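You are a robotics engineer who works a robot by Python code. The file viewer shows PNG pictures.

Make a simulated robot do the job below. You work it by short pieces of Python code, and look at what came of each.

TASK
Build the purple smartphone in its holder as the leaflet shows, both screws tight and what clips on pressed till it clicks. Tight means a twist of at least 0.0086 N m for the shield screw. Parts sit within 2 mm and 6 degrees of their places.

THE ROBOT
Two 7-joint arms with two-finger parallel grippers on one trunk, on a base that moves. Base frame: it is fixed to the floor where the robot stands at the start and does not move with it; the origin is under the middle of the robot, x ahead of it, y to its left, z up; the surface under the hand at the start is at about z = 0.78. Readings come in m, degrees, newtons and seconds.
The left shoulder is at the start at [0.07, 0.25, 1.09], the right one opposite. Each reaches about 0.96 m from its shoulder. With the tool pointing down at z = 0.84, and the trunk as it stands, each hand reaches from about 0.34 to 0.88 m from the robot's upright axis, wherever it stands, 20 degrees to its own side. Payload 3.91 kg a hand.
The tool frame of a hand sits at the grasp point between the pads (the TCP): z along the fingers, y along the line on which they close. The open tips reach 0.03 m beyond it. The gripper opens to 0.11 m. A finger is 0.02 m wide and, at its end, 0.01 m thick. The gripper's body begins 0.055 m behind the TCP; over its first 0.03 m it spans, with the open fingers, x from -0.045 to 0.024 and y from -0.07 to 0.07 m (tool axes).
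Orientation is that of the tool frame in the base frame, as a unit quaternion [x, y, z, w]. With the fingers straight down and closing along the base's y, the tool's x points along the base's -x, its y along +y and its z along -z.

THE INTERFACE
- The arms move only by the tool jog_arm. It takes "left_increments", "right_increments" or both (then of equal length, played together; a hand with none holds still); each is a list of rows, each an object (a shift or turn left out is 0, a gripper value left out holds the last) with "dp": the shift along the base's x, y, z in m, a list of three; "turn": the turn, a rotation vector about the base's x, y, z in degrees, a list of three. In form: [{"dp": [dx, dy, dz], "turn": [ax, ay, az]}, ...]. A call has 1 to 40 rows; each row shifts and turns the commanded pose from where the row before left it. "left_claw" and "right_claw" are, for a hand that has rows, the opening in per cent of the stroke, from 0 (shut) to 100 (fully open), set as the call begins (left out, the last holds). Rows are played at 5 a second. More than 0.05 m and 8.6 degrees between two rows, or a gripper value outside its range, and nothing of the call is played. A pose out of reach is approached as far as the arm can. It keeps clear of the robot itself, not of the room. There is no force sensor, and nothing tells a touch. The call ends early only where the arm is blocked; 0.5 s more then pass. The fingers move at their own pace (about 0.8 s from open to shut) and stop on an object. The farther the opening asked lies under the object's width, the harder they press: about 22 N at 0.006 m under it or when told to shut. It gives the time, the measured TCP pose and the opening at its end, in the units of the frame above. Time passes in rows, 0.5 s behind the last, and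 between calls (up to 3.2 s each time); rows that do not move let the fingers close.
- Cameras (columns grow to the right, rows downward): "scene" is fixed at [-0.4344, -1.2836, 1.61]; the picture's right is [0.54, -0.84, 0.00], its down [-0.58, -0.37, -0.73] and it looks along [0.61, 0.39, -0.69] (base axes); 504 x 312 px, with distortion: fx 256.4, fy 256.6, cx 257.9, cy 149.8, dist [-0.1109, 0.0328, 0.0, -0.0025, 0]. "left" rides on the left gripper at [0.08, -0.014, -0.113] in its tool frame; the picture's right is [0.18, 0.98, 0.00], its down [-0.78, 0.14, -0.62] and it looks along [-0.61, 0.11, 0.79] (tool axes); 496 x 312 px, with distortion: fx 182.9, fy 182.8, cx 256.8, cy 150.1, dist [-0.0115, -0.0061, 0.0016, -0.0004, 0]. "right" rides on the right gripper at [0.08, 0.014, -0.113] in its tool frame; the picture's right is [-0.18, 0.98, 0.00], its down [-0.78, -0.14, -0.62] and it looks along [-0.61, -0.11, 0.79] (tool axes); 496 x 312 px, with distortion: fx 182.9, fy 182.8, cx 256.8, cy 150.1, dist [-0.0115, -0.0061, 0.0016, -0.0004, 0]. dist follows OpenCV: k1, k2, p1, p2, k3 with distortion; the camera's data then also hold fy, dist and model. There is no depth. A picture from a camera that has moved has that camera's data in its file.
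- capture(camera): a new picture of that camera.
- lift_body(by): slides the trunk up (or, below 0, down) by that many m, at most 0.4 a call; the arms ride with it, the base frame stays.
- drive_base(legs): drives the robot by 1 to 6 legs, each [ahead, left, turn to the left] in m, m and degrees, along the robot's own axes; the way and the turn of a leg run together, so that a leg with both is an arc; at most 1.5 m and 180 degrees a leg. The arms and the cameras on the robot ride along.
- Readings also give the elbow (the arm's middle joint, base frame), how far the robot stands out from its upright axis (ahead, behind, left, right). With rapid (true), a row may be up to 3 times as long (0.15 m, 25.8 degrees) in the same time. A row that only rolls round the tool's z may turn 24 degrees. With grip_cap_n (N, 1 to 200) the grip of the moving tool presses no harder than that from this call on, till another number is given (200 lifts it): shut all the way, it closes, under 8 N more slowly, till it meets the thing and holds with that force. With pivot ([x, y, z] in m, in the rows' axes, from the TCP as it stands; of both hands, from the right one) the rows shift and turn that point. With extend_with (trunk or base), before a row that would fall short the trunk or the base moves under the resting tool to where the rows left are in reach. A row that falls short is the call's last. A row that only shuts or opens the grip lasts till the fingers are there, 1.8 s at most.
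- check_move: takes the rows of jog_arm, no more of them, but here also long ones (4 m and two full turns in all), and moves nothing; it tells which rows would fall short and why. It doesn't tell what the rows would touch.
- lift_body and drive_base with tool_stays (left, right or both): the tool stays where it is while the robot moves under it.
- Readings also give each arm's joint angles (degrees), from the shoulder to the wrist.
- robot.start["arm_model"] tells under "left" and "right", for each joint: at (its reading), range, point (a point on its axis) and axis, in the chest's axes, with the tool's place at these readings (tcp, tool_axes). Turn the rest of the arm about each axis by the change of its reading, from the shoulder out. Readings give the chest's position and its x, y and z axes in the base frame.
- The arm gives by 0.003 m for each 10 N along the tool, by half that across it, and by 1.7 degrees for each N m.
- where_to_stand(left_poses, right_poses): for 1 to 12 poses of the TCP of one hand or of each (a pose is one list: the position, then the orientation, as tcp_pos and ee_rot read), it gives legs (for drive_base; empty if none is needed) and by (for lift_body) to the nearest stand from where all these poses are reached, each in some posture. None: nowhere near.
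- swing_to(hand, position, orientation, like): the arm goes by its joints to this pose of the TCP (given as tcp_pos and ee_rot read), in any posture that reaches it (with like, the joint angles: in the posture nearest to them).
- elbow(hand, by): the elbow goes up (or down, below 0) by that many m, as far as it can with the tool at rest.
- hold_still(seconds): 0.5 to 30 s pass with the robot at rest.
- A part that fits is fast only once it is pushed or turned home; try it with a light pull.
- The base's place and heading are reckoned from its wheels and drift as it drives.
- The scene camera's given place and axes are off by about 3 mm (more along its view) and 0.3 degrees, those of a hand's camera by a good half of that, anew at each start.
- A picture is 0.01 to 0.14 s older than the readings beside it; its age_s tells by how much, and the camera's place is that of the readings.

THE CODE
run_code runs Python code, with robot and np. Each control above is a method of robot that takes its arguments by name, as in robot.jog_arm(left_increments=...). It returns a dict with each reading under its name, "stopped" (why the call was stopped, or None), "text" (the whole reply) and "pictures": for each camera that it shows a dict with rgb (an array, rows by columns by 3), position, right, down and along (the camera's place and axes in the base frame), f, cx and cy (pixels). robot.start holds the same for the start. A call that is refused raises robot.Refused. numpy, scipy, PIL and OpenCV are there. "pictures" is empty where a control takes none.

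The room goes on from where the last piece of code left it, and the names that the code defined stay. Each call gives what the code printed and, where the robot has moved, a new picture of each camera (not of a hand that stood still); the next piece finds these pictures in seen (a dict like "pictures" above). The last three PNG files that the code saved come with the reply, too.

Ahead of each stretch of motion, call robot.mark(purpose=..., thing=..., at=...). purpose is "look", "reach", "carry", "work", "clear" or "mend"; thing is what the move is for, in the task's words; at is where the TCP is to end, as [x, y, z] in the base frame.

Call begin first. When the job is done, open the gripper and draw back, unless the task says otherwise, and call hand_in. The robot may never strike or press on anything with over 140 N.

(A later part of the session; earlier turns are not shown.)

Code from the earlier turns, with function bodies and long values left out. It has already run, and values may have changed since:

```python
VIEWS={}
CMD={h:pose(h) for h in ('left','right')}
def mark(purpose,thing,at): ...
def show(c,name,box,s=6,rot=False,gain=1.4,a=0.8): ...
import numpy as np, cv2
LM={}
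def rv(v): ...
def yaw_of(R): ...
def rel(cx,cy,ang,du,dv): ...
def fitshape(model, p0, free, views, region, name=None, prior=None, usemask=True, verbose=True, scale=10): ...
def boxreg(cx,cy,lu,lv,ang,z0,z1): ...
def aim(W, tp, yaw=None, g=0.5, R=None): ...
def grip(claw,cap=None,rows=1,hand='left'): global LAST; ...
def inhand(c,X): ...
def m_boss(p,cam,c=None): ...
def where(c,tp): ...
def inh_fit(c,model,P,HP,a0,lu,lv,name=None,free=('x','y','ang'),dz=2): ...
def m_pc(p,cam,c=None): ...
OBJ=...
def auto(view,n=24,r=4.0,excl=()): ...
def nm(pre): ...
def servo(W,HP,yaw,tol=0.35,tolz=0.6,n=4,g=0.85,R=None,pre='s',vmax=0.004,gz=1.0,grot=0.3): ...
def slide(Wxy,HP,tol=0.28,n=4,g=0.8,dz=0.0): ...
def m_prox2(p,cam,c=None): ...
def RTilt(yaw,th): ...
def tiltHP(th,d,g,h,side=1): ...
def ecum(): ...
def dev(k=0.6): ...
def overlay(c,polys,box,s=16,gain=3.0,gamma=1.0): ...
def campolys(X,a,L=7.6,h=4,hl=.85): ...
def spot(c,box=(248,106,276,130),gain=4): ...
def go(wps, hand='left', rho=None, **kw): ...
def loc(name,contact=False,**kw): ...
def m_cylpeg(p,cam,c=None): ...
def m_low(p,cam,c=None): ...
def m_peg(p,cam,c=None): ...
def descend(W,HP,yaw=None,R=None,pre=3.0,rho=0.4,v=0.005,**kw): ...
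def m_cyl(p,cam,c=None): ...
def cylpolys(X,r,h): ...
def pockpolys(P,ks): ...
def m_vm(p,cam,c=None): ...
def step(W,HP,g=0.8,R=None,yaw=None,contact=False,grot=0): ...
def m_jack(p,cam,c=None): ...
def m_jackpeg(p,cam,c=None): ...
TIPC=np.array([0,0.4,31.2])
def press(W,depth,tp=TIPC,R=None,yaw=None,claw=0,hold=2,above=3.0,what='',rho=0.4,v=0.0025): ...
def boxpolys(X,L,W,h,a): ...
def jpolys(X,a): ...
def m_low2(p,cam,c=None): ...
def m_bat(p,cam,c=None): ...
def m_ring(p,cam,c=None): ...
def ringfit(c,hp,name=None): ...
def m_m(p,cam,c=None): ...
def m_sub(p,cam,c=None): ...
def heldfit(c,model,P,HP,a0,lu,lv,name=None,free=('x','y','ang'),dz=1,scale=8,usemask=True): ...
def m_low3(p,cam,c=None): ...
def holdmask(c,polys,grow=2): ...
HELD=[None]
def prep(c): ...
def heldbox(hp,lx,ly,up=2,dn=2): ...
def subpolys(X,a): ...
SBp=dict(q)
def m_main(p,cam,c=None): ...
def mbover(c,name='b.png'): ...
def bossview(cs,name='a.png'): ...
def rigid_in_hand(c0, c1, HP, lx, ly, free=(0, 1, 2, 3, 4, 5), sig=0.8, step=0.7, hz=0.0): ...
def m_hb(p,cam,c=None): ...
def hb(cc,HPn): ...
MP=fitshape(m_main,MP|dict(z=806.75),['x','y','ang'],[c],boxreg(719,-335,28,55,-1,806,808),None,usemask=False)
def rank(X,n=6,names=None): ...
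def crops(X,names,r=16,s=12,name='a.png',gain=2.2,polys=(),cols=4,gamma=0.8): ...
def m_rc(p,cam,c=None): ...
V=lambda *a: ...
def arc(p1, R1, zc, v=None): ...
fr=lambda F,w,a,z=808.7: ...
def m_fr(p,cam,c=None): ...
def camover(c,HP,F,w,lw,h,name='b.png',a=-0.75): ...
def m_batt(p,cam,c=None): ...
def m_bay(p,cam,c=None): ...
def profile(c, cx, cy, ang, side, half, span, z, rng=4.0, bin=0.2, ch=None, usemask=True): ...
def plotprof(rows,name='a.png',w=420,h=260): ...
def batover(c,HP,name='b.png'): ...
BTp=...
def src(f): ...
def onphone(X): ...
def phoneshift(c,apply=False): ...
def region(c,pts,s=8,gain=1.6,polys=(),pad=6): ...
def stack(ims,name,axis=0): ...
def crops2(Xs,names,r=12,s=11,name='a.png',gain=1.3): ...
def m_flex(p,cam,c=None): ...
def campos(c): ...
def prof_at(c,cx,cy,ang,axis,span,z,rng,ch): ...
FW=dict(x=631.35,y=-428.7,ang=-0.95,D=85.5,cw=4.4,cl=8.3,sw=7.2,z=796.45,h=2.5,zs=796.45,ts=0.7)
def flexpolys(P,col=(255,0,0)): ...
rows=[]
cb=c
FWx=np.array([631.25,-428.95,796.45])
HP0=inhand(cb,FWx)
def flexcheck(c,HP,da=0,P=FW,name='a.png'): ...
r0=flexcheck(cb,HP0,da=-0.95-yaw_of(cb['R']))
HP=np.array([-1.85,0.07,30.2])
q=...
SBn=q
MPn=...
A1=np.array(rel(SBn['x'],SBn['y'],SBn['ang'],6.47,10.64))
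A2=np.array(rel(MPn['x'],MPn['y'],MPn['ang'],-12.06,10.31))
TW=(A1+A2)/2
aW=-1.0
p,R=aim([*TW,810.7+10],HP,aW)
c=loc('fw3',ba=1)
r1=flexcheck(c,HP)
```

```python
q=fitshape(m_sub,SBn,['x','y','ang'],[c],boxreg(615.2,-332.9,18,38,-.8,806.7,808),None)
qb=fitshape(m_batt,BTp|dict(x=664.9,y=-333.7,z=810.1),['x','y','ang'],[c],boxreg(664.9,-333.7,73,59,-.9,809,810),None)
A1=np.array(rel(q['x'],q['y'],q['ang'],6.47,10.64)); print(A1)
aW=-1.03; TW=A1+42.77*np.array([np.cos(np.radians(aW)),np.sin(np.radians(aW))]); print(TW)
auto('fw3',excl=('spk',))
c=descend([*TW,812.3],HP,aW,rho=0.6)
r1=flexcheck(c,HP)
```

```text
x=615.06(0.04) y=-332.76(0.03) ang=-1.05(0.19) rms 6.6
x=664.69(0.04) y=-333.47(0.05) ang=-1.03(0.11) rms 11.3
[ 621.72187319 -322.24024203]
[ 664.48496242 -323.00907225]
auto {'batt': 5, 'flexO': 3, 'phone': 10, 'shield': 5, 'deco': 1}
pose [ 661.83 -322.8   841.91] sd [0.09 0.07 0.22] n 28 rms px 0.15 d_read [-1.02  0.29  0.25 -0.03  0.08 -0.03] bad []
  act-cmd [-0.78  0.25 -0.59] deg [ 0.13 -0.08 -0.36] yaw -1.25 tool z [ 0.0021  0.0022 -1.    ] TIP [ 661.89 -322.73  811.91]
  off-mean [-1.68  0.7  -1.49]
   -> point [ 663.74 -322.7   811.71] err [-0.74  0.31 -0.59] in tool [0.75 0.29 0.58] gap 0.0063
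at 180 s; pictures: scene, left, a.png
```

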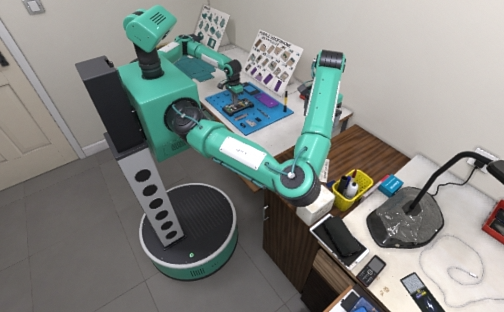

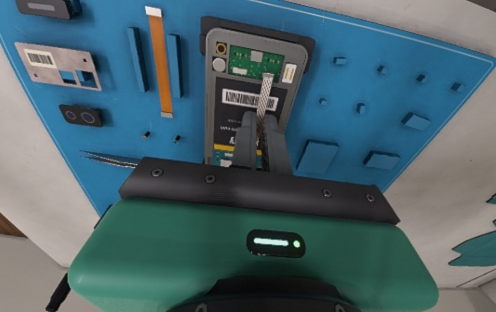

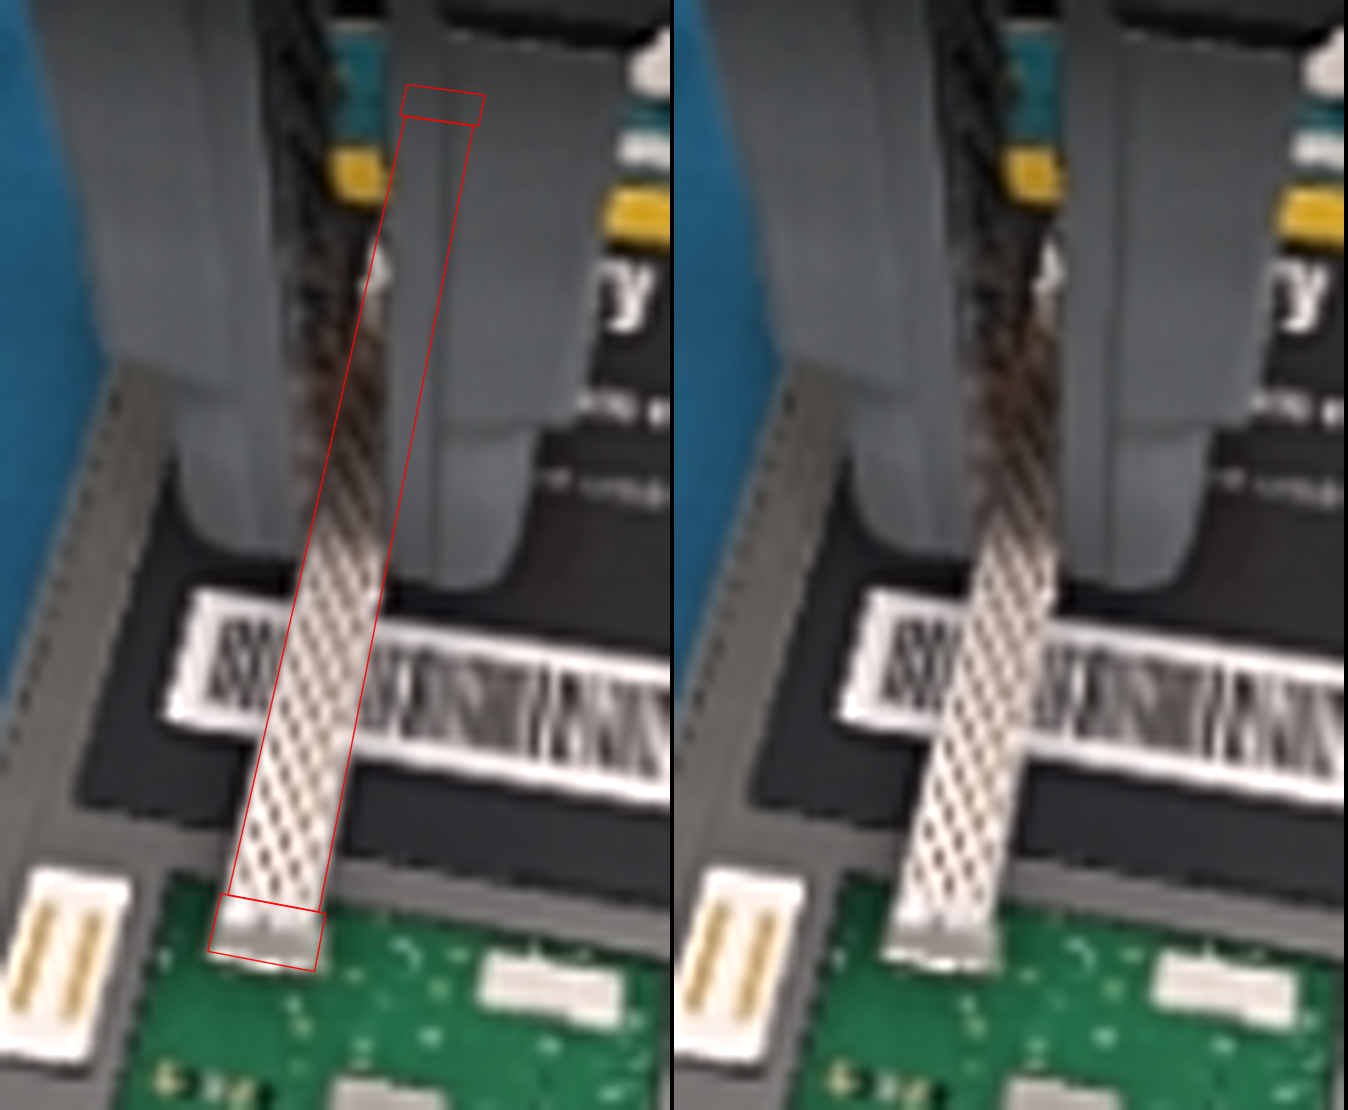

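```python
p0,R0=CMD['left']; e=np.r_[TW,810.85]-where(c,HP)
go([(p0+e*1e-3*np.array([1.1,1,1]),rv([0,0,0.15])@R0,0.003)],quiet=True); c=loc(nm('s'),n=6,contact=True); print(where(c,HP), where(c,HP)[:2]-TW)
r1=flexcheck(c,HP); plotprof([r1],'b.png')
```

```text
pose [ 663.2  -322.88  841.55] sd [0.09 0.07 0.23] n 29 rms px 0.24 d_read [-0.43  0.78  0.26 -0.09  0.05 -0.05] bad [('scrD', [-1.1, -1.2])]
  act-cmd [0.55 0.22 0.5 ] deg [-0.02  0.   -0.17] yaw -1.26 tool z [ 0.0021  0.0018 -1.    ] TIP [ 663.26 -322.83  811.55]
  off-mean [-0.97  0.92 -0.98]
[ 665.11196425 -322.80060741  811.35369112] [0.62700183 0.20846484]
at 180 s; pictures: scene, a.png, b.png
```

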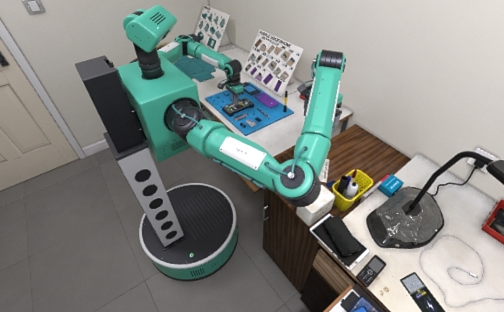

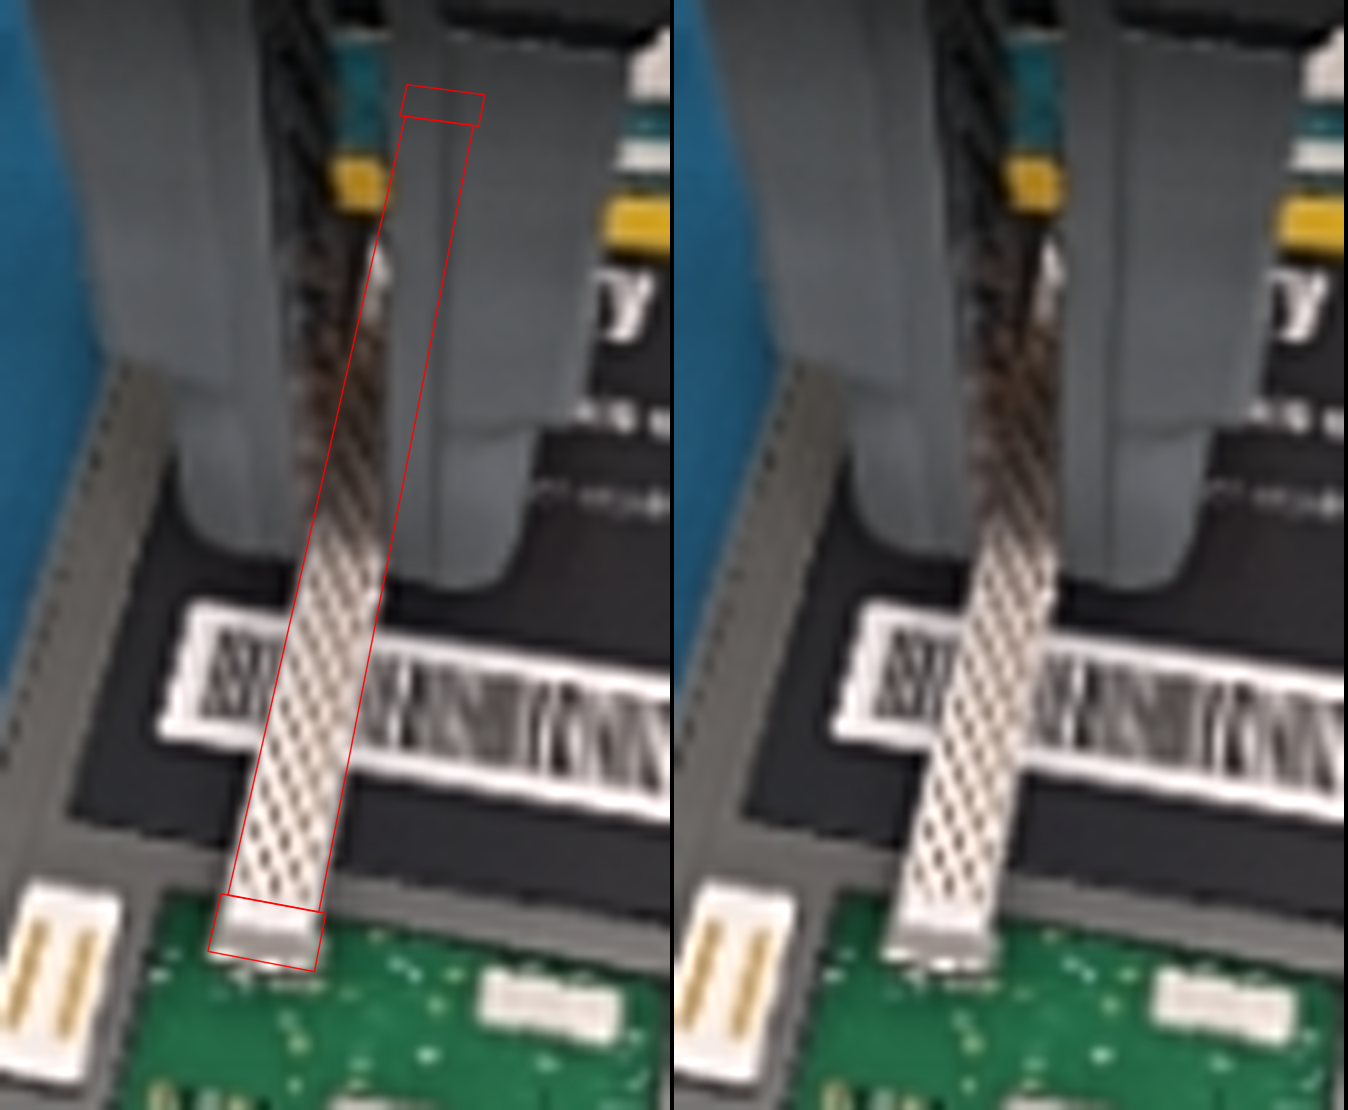

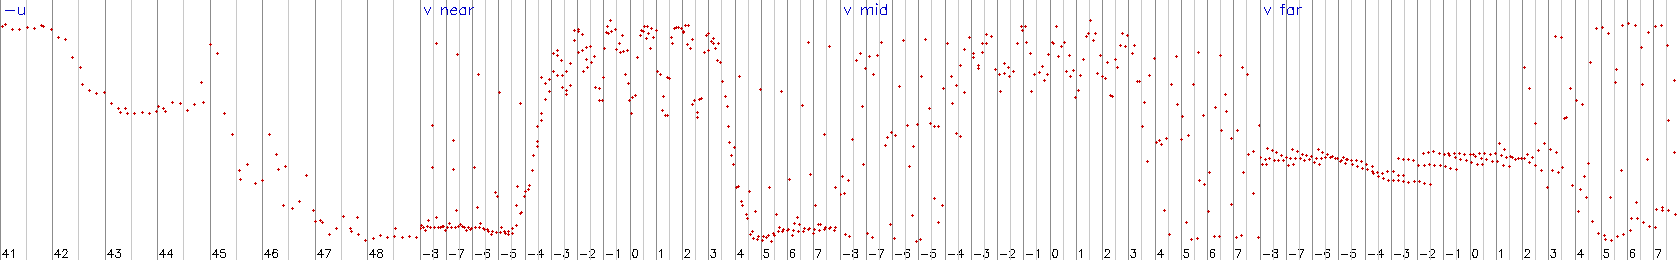

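```python
p0,R0=CMD['left']
go([(p0+np.array([-0.5,-0.15,-0.55])*1e-3,None,0.003)],quiet=True); c=loc(nm('s'),n=6,contact=True); print(where(c,HP), where(c,HP)[:2]-TW)
r1=flexcheck(c,HP)
```

```text
pose [ 662.71 -322.61  841.26] sd [0.09 0.07 0.22] n 29 rms px 0.19 d_read [-0.46  0.81  0.26 -0.04  0.05 -0.04] bad [('scrD', [-0.7, -0.8])]
  act-cmd [0.01 0.42 0.26] deg [-0.02 -0.02  0.02] yaw -1.25 tool z [ 0.0024  0.0016 -1.    ] TIP [ 662.78 -322.56  811.26]
  off-mean [-0.96  1.34 -0.73]
[ 664.63476854 -322.53393085  811.06261958] [0.14980612 0.47514141]
at 181 s; pictures: scene, a.png
```

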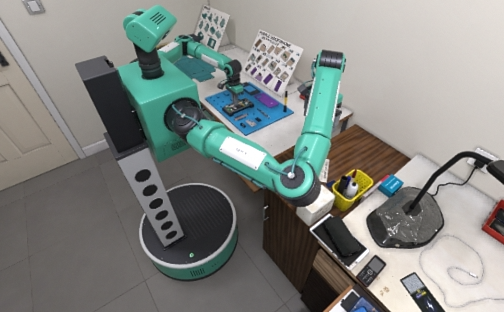

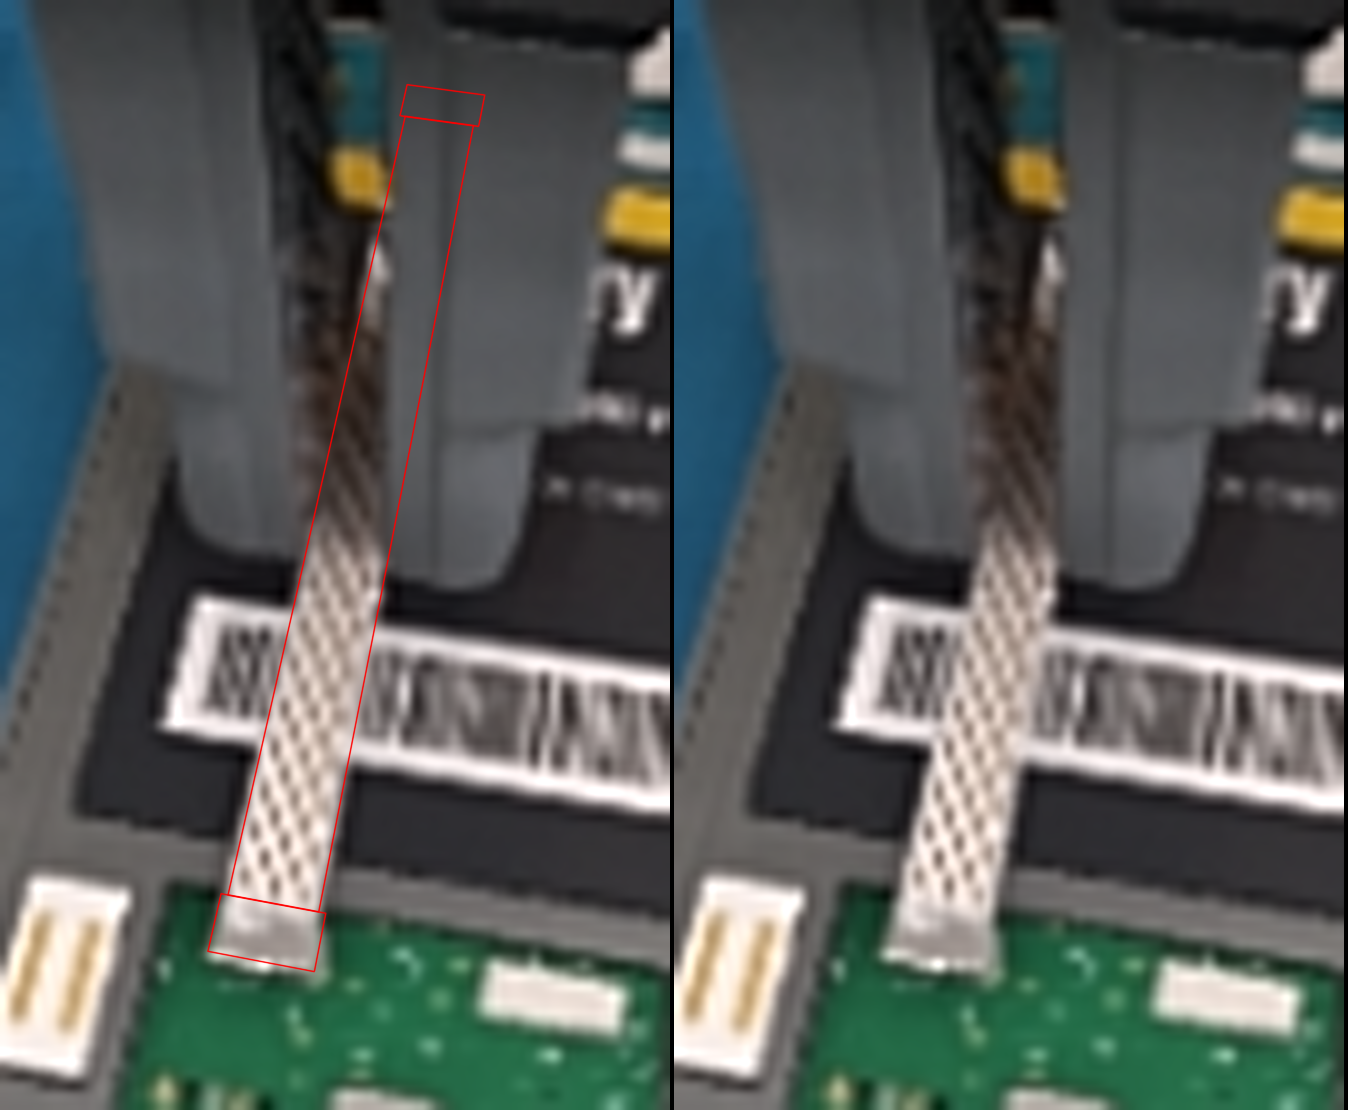

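```python
p0,R0=CMD['left']
go([(p0+np.array([0,-0.6,0.0])*1e-3,rv([0,0,0.1])@R0,0.003)],quiet=True); c=loc(nm('s'),n=6,contact=True); print(where(c,HP), where(c,HP)[:2]-TW)
r1=flexcheck(c,HP)
```

```text
pose [ 662.2  -323.4   841.42] sd [0.09 0.07 0.21] n 28 rms px 0.15 d_read [-0.49  0.94  0.37 -0.02  0.06 -0.05] bad []
  act-cmd [-0.51 -0.19  0.16] deg [-0.02  0.07 -0.08] yaw -1.23 tool z [ 0.0013  0.0012 -1.    ] TIP [ 662.24 -323.37  811.42]
  off-mean [-1.47  1.15 -0.56]
[ 664.08925008 -323.33490189  811.22328052] [-0.39571234 -0.32582963]
at 181 s; pictures: scene, a.png
```

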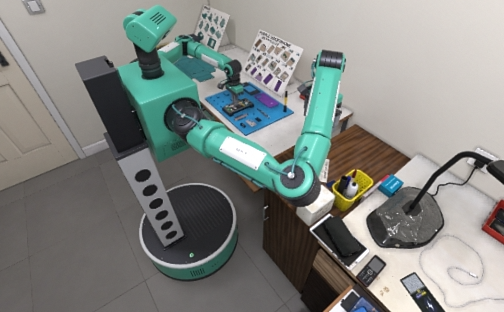

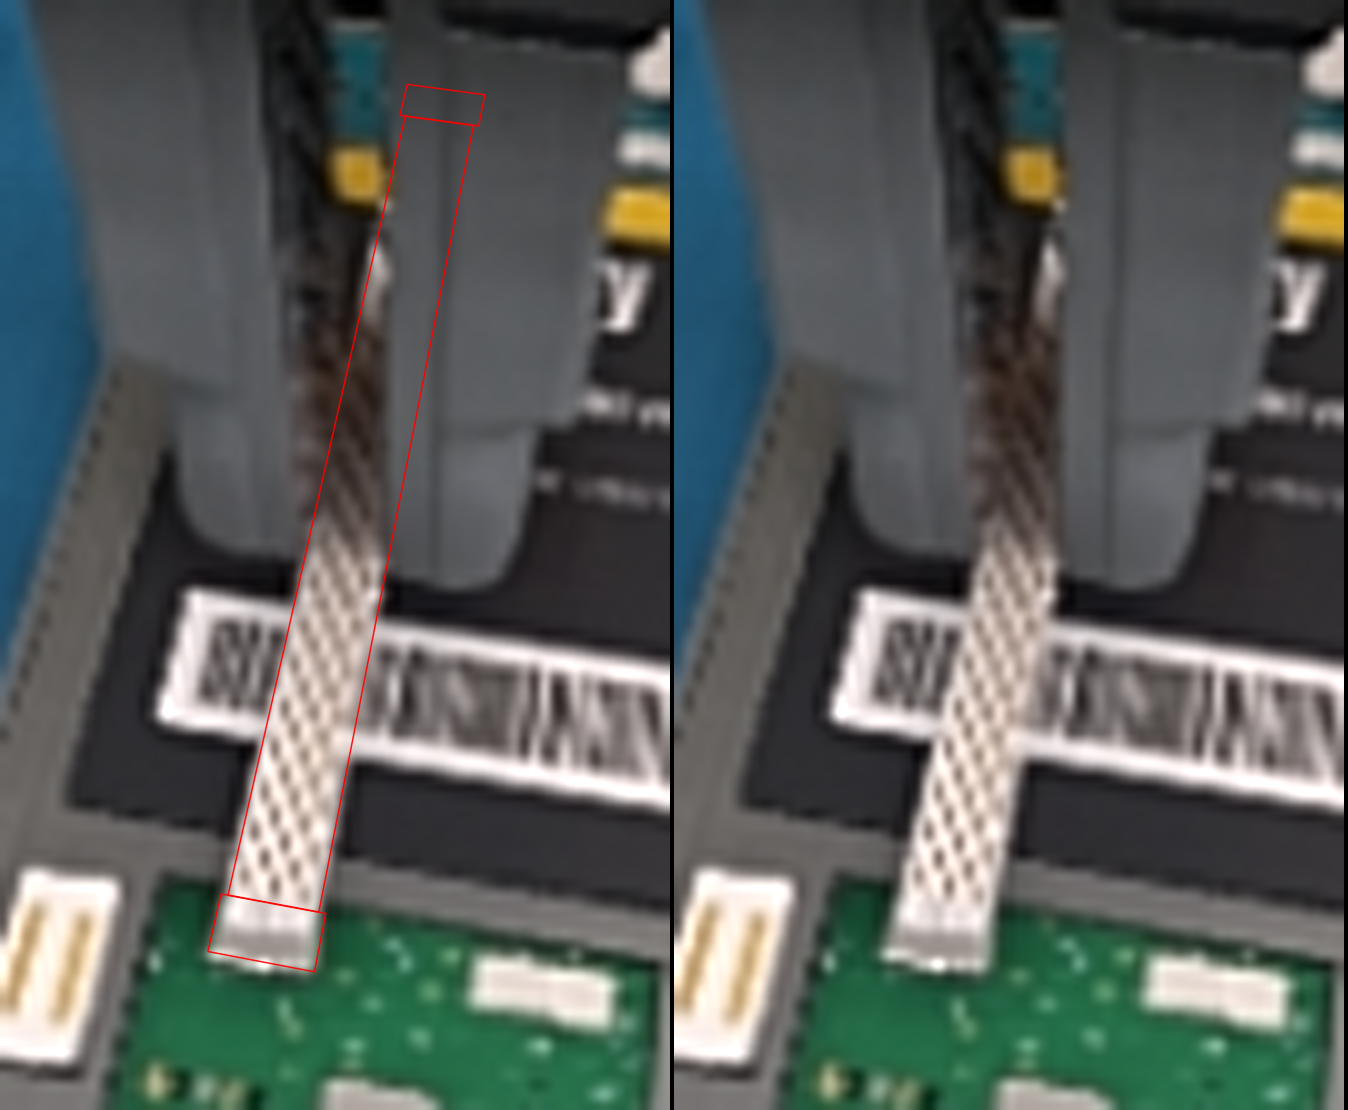

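```python
mark('clear','white flex cable',CMD['left'][0]+[0,0,0.006])
grip(11,cap=200)
p0=CMD['left'][0]; go([(p0+[0.0,0,0.006],None,0.008)],quiet=True); HELD[0]=None
c=loc('fw4')
r1=flexcheck(c,inhand(c,[*TW,810.7]),da=aW-yaw_of(c['R'])); plotprof([r1],'b.png')
```

```text
t=181.5 gap 0.0122 None
pose [ 663.27 -324.64  847.47] sd [0.1  0.08 0.22] n 28 rms px 0.14 d_read [ 0.01  0.83  0.01  0.01  0.07 -0.13] bad []
  act-cmd [ 1.07 -1.23  0.04] deg [ 0.1  -0.05  0.5 ] yaw -0.73 tool z [ 0.0021  0.0029 -1.    ] TIP [ 663.33 -324.55  817.47]
  off-mean [-0.4  -0.08 -0.52]
at 182 s; pictures: scene, left, a.png, b.png
```

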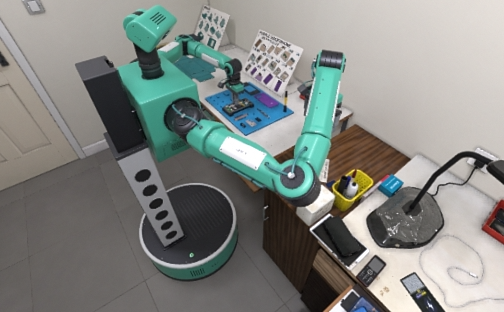

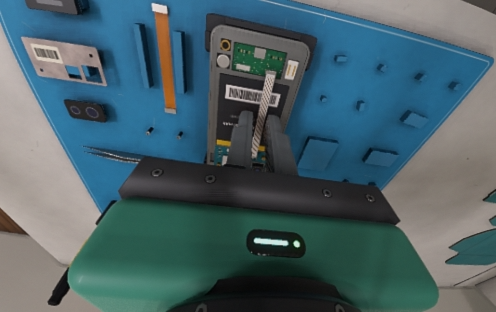

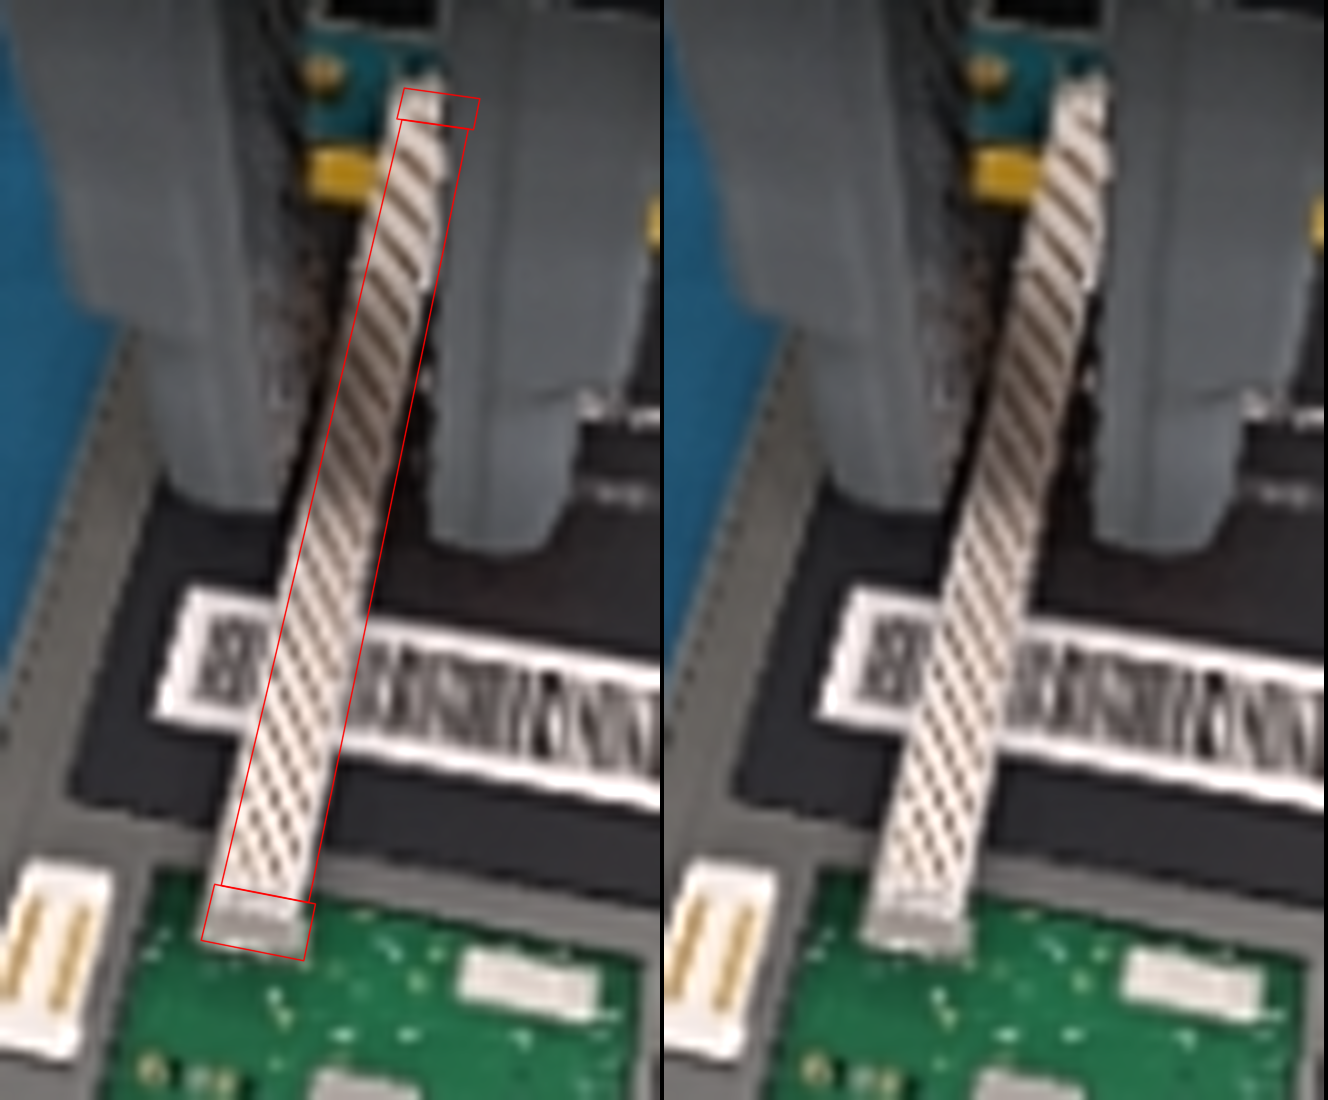

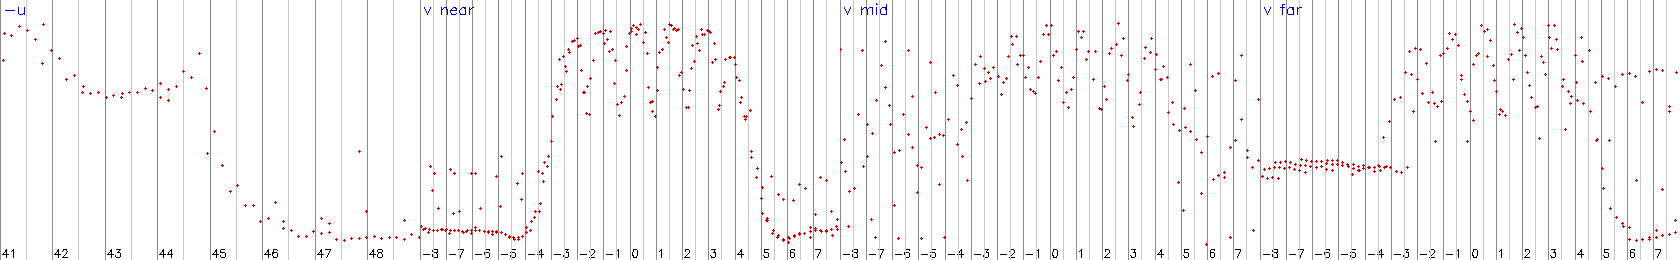

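```python
p,R=aim([704.5,-323.4,814.7],TIPC,-1.0)
mark('work','white flex cable, far plug',p-[0,0,0.004])
go([(p,R,0.025)],claw=0,quiet=True,grip_cap_n=200,rho=0.4)
c=press([704.5,-323.4,810.7],3.0,what='white flex cable, far plug',above=3.5,claw=None)
r1=flexcheck(c,inhand(c,[*TW,810.7]),da=aW-yaw_of(c['R'])); plotprof([r1],'b.png')
```

```text
pose [ 705.15 -323.61  841.57] sd [0.11 0.1  0.17] n 19 rms px 0.34 d_read [-0.51  0.69 -0.09 -0.04  0.01 -0.15] bad [('Aphone4', [-0.2, 0.9])]
  act-cmd [0.68 0.22 2.67] deg [-0.2  0.1 -0.3] yaw -1.16 tool z [-0.001  -0.0025 -1.    ] TIP [ 705.12 -323.68  811.57]
  off-mean [0.68 0.23 2.59]
   -> pressed at [ 705.13 -323.28  810.37] about 9 N
at 184 s; pictures: scene, left, a.png, b.png
```

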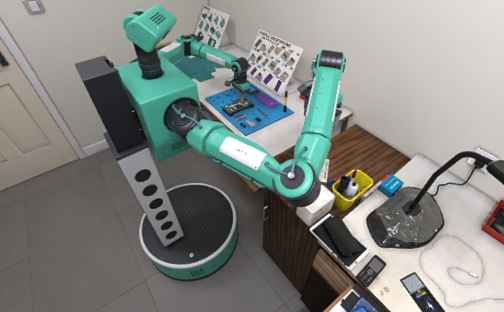

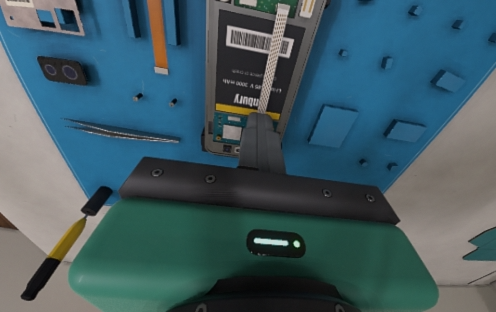

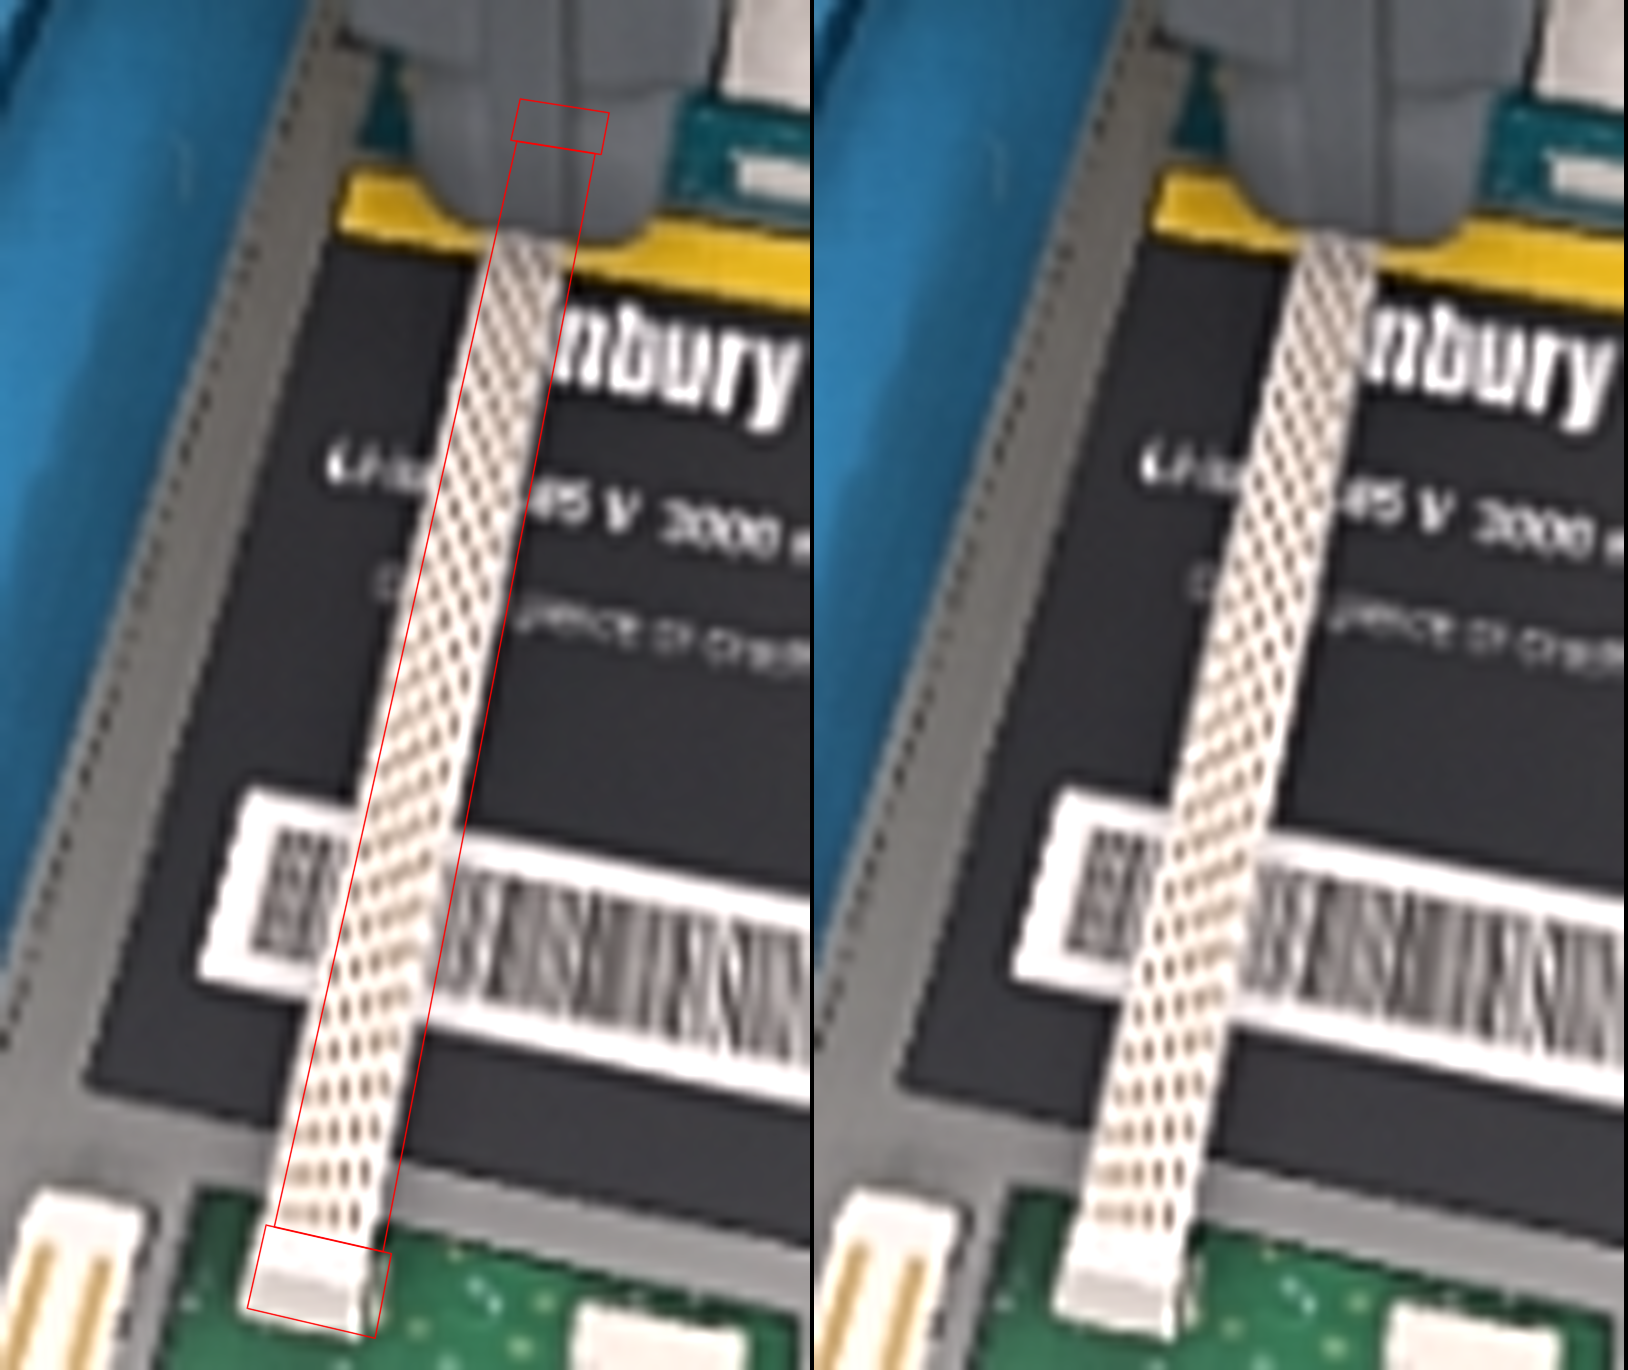

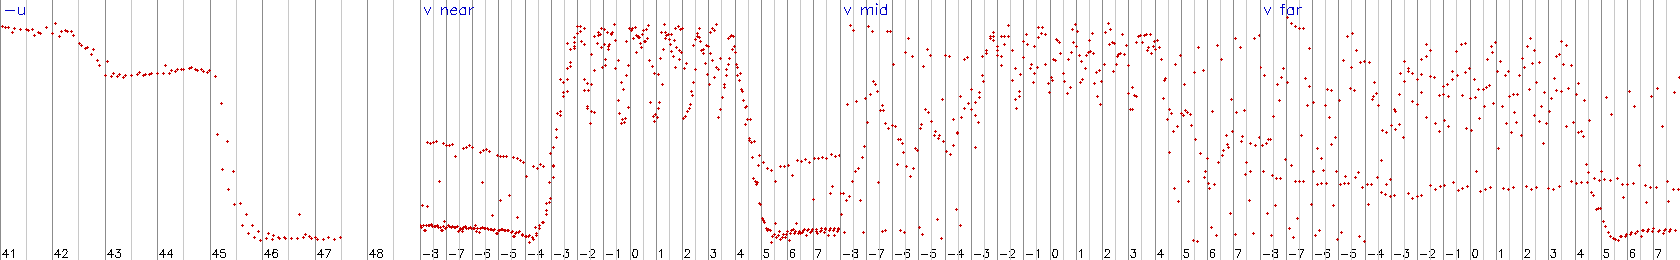

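```python
cA=c
p,R=aim([622.5,-322.6,814.7],TIPC,-1.0); p0=CMD['left'][0]
mark('work','white flex cable, near plug',p-[0,0,0.004])
go([(p0+[0,0,0.0065],None,0.008),(p+[0.004,0,0.001],R,0.03),(p,R,0.01)],quiet=True,rho=0.4)
c=press([622.5,-322.6,810.7],3.2,what='white flex cable, near plug',above=3.5,claw=None)
print(c['gap'])
show(c,'a.png',(200,60,330,190),s=8,rot=True)
```

```text
pose [ 621.63 -323.08  841.62] sd [0.17 0.09 0.26] n 24 rms px 0.21 d_read [-0.73  0.12  0.48  0.01  0.07 -0.12] bad [('scrC', [-0.8, -0.0])]
  act-cmd [-0.88 -0.1   2.92] deg [ 0.05  0.13 -0.02] yaw -1.10 tool z [-0.0026  0.0001 -1.    ] TIP [ 621.55 -323.07  811.62]
  off-mean [-0.77 -0.07  2.92]
   -> pressed at [ 621.55 -322.67  810.42] about 10 N
0.0
at 186 s; pictures: scene, left, a.png
```

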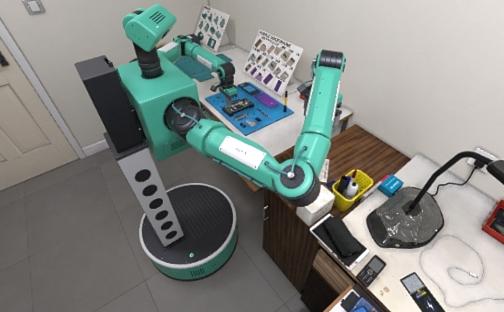

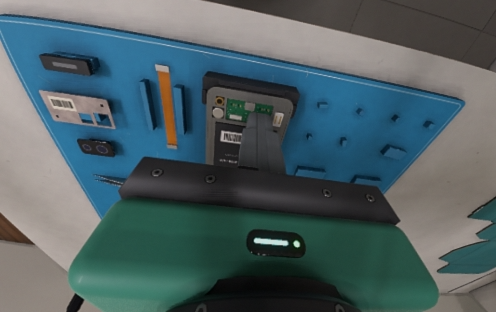

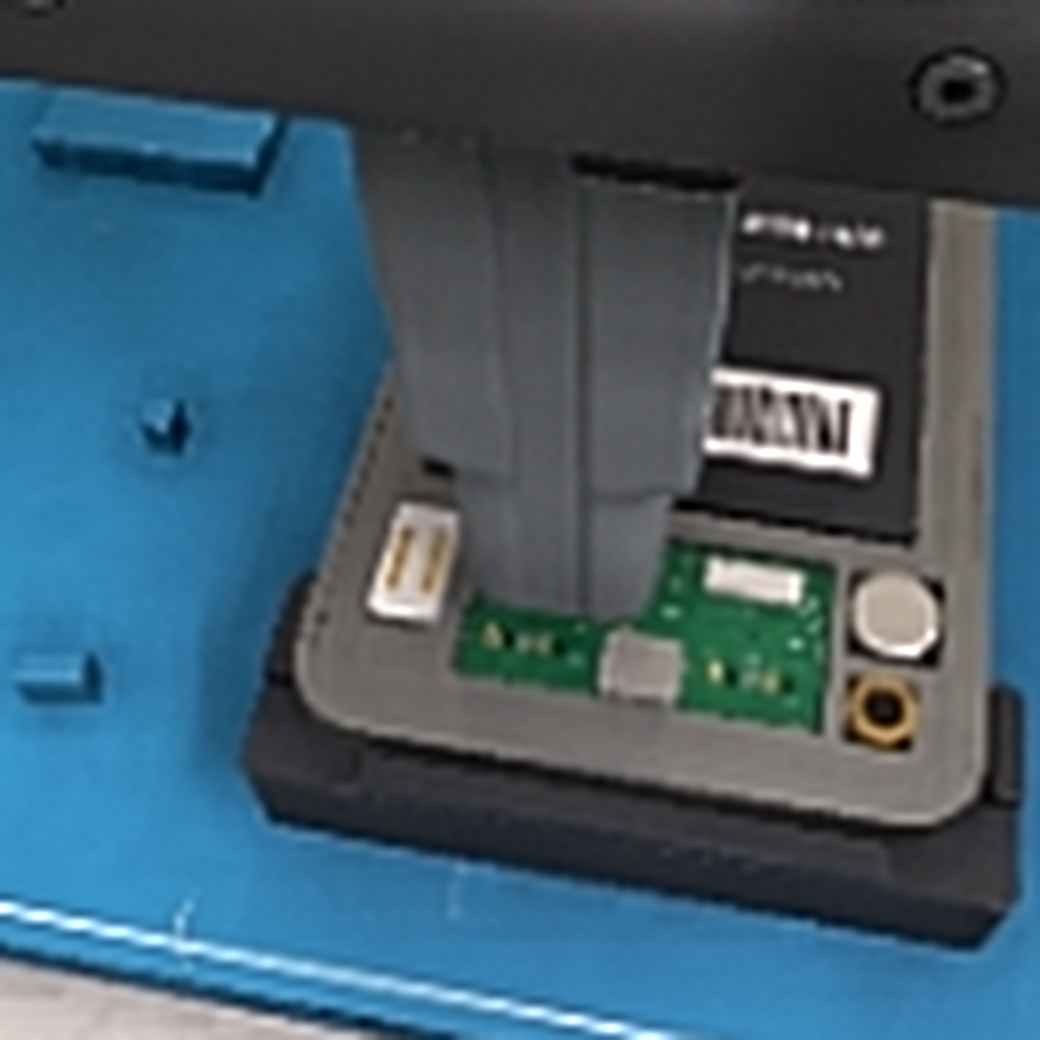

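```python
p0=CMD['left'][0]; tp=np.array([0,0.1,31.2]); Wm=np.array([660.0,TW[1]+0.1+0.3,809.8])
p,R=aim(Wm+[0,0,3.5],tp,-1.0)
mark('work','white flex cable, light pull',p-[0,0,0.0035])
go([(p0+[0,0,0.0065],None,0.008)],quiet=True,rho=0.4)
go([(p+[-0.004,0,0.001],R,0.03),(p,R,0.01)],quiet=True,claw=11)
c=loc('fw5'); r0=flexcheck(c,inhand(c,[*TW,810.7]),da=aW-yaw_of(c['R']))
c=step(Wm-[0,0,0.2],tp,contact=True)
r1=flexcheck(c,inhand(c,[*TW,810.7]),da=aW-yaw_of(c['R'])); plotprof([r0,r1],'b.png')
```

```text
pose [ 660.05 -322.53  845.61] sd [0.09 0.07 0.22] n 28 rms px 0.23 d_read [-0.07  0.55  0.42 -0.01  0.04 -0.06] bad [('scrD', [-1.0, -1.1])]
  act-cmd [0.01 0.18 1.11] deg [-0.02  0.28 -0.12] yaw -1.17 tool z [-0.0062 -0.0003 -1.    ] TIP [ 659.86 -322.54  815.61]
  off-mean [-0.3   0.15  1.11]
pose [ 660.02 -322.62  841.17] sd [0.09 0.07 0.22] n 29 rms px 0.11 d_read [-0.84  0.57  0.36 -0.02  0.06 -0.1 ] bad []
  act-cmd [-0.14  0.05  0.37] deg [ 0.06 -0.23  0.05] yaw -1.12 tool z [-0.0021  0.0007 -1.    ] TIP [ 659.96 -322.6   811.17]
  off-mean [-0.29  0.12  1.23]
   -> point [ 659.96 -322.5   809.97] err [-0.04  0.11  0.37] gap 0.0121
at 189 s; pictures: scene, left, a.png, b.png
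```

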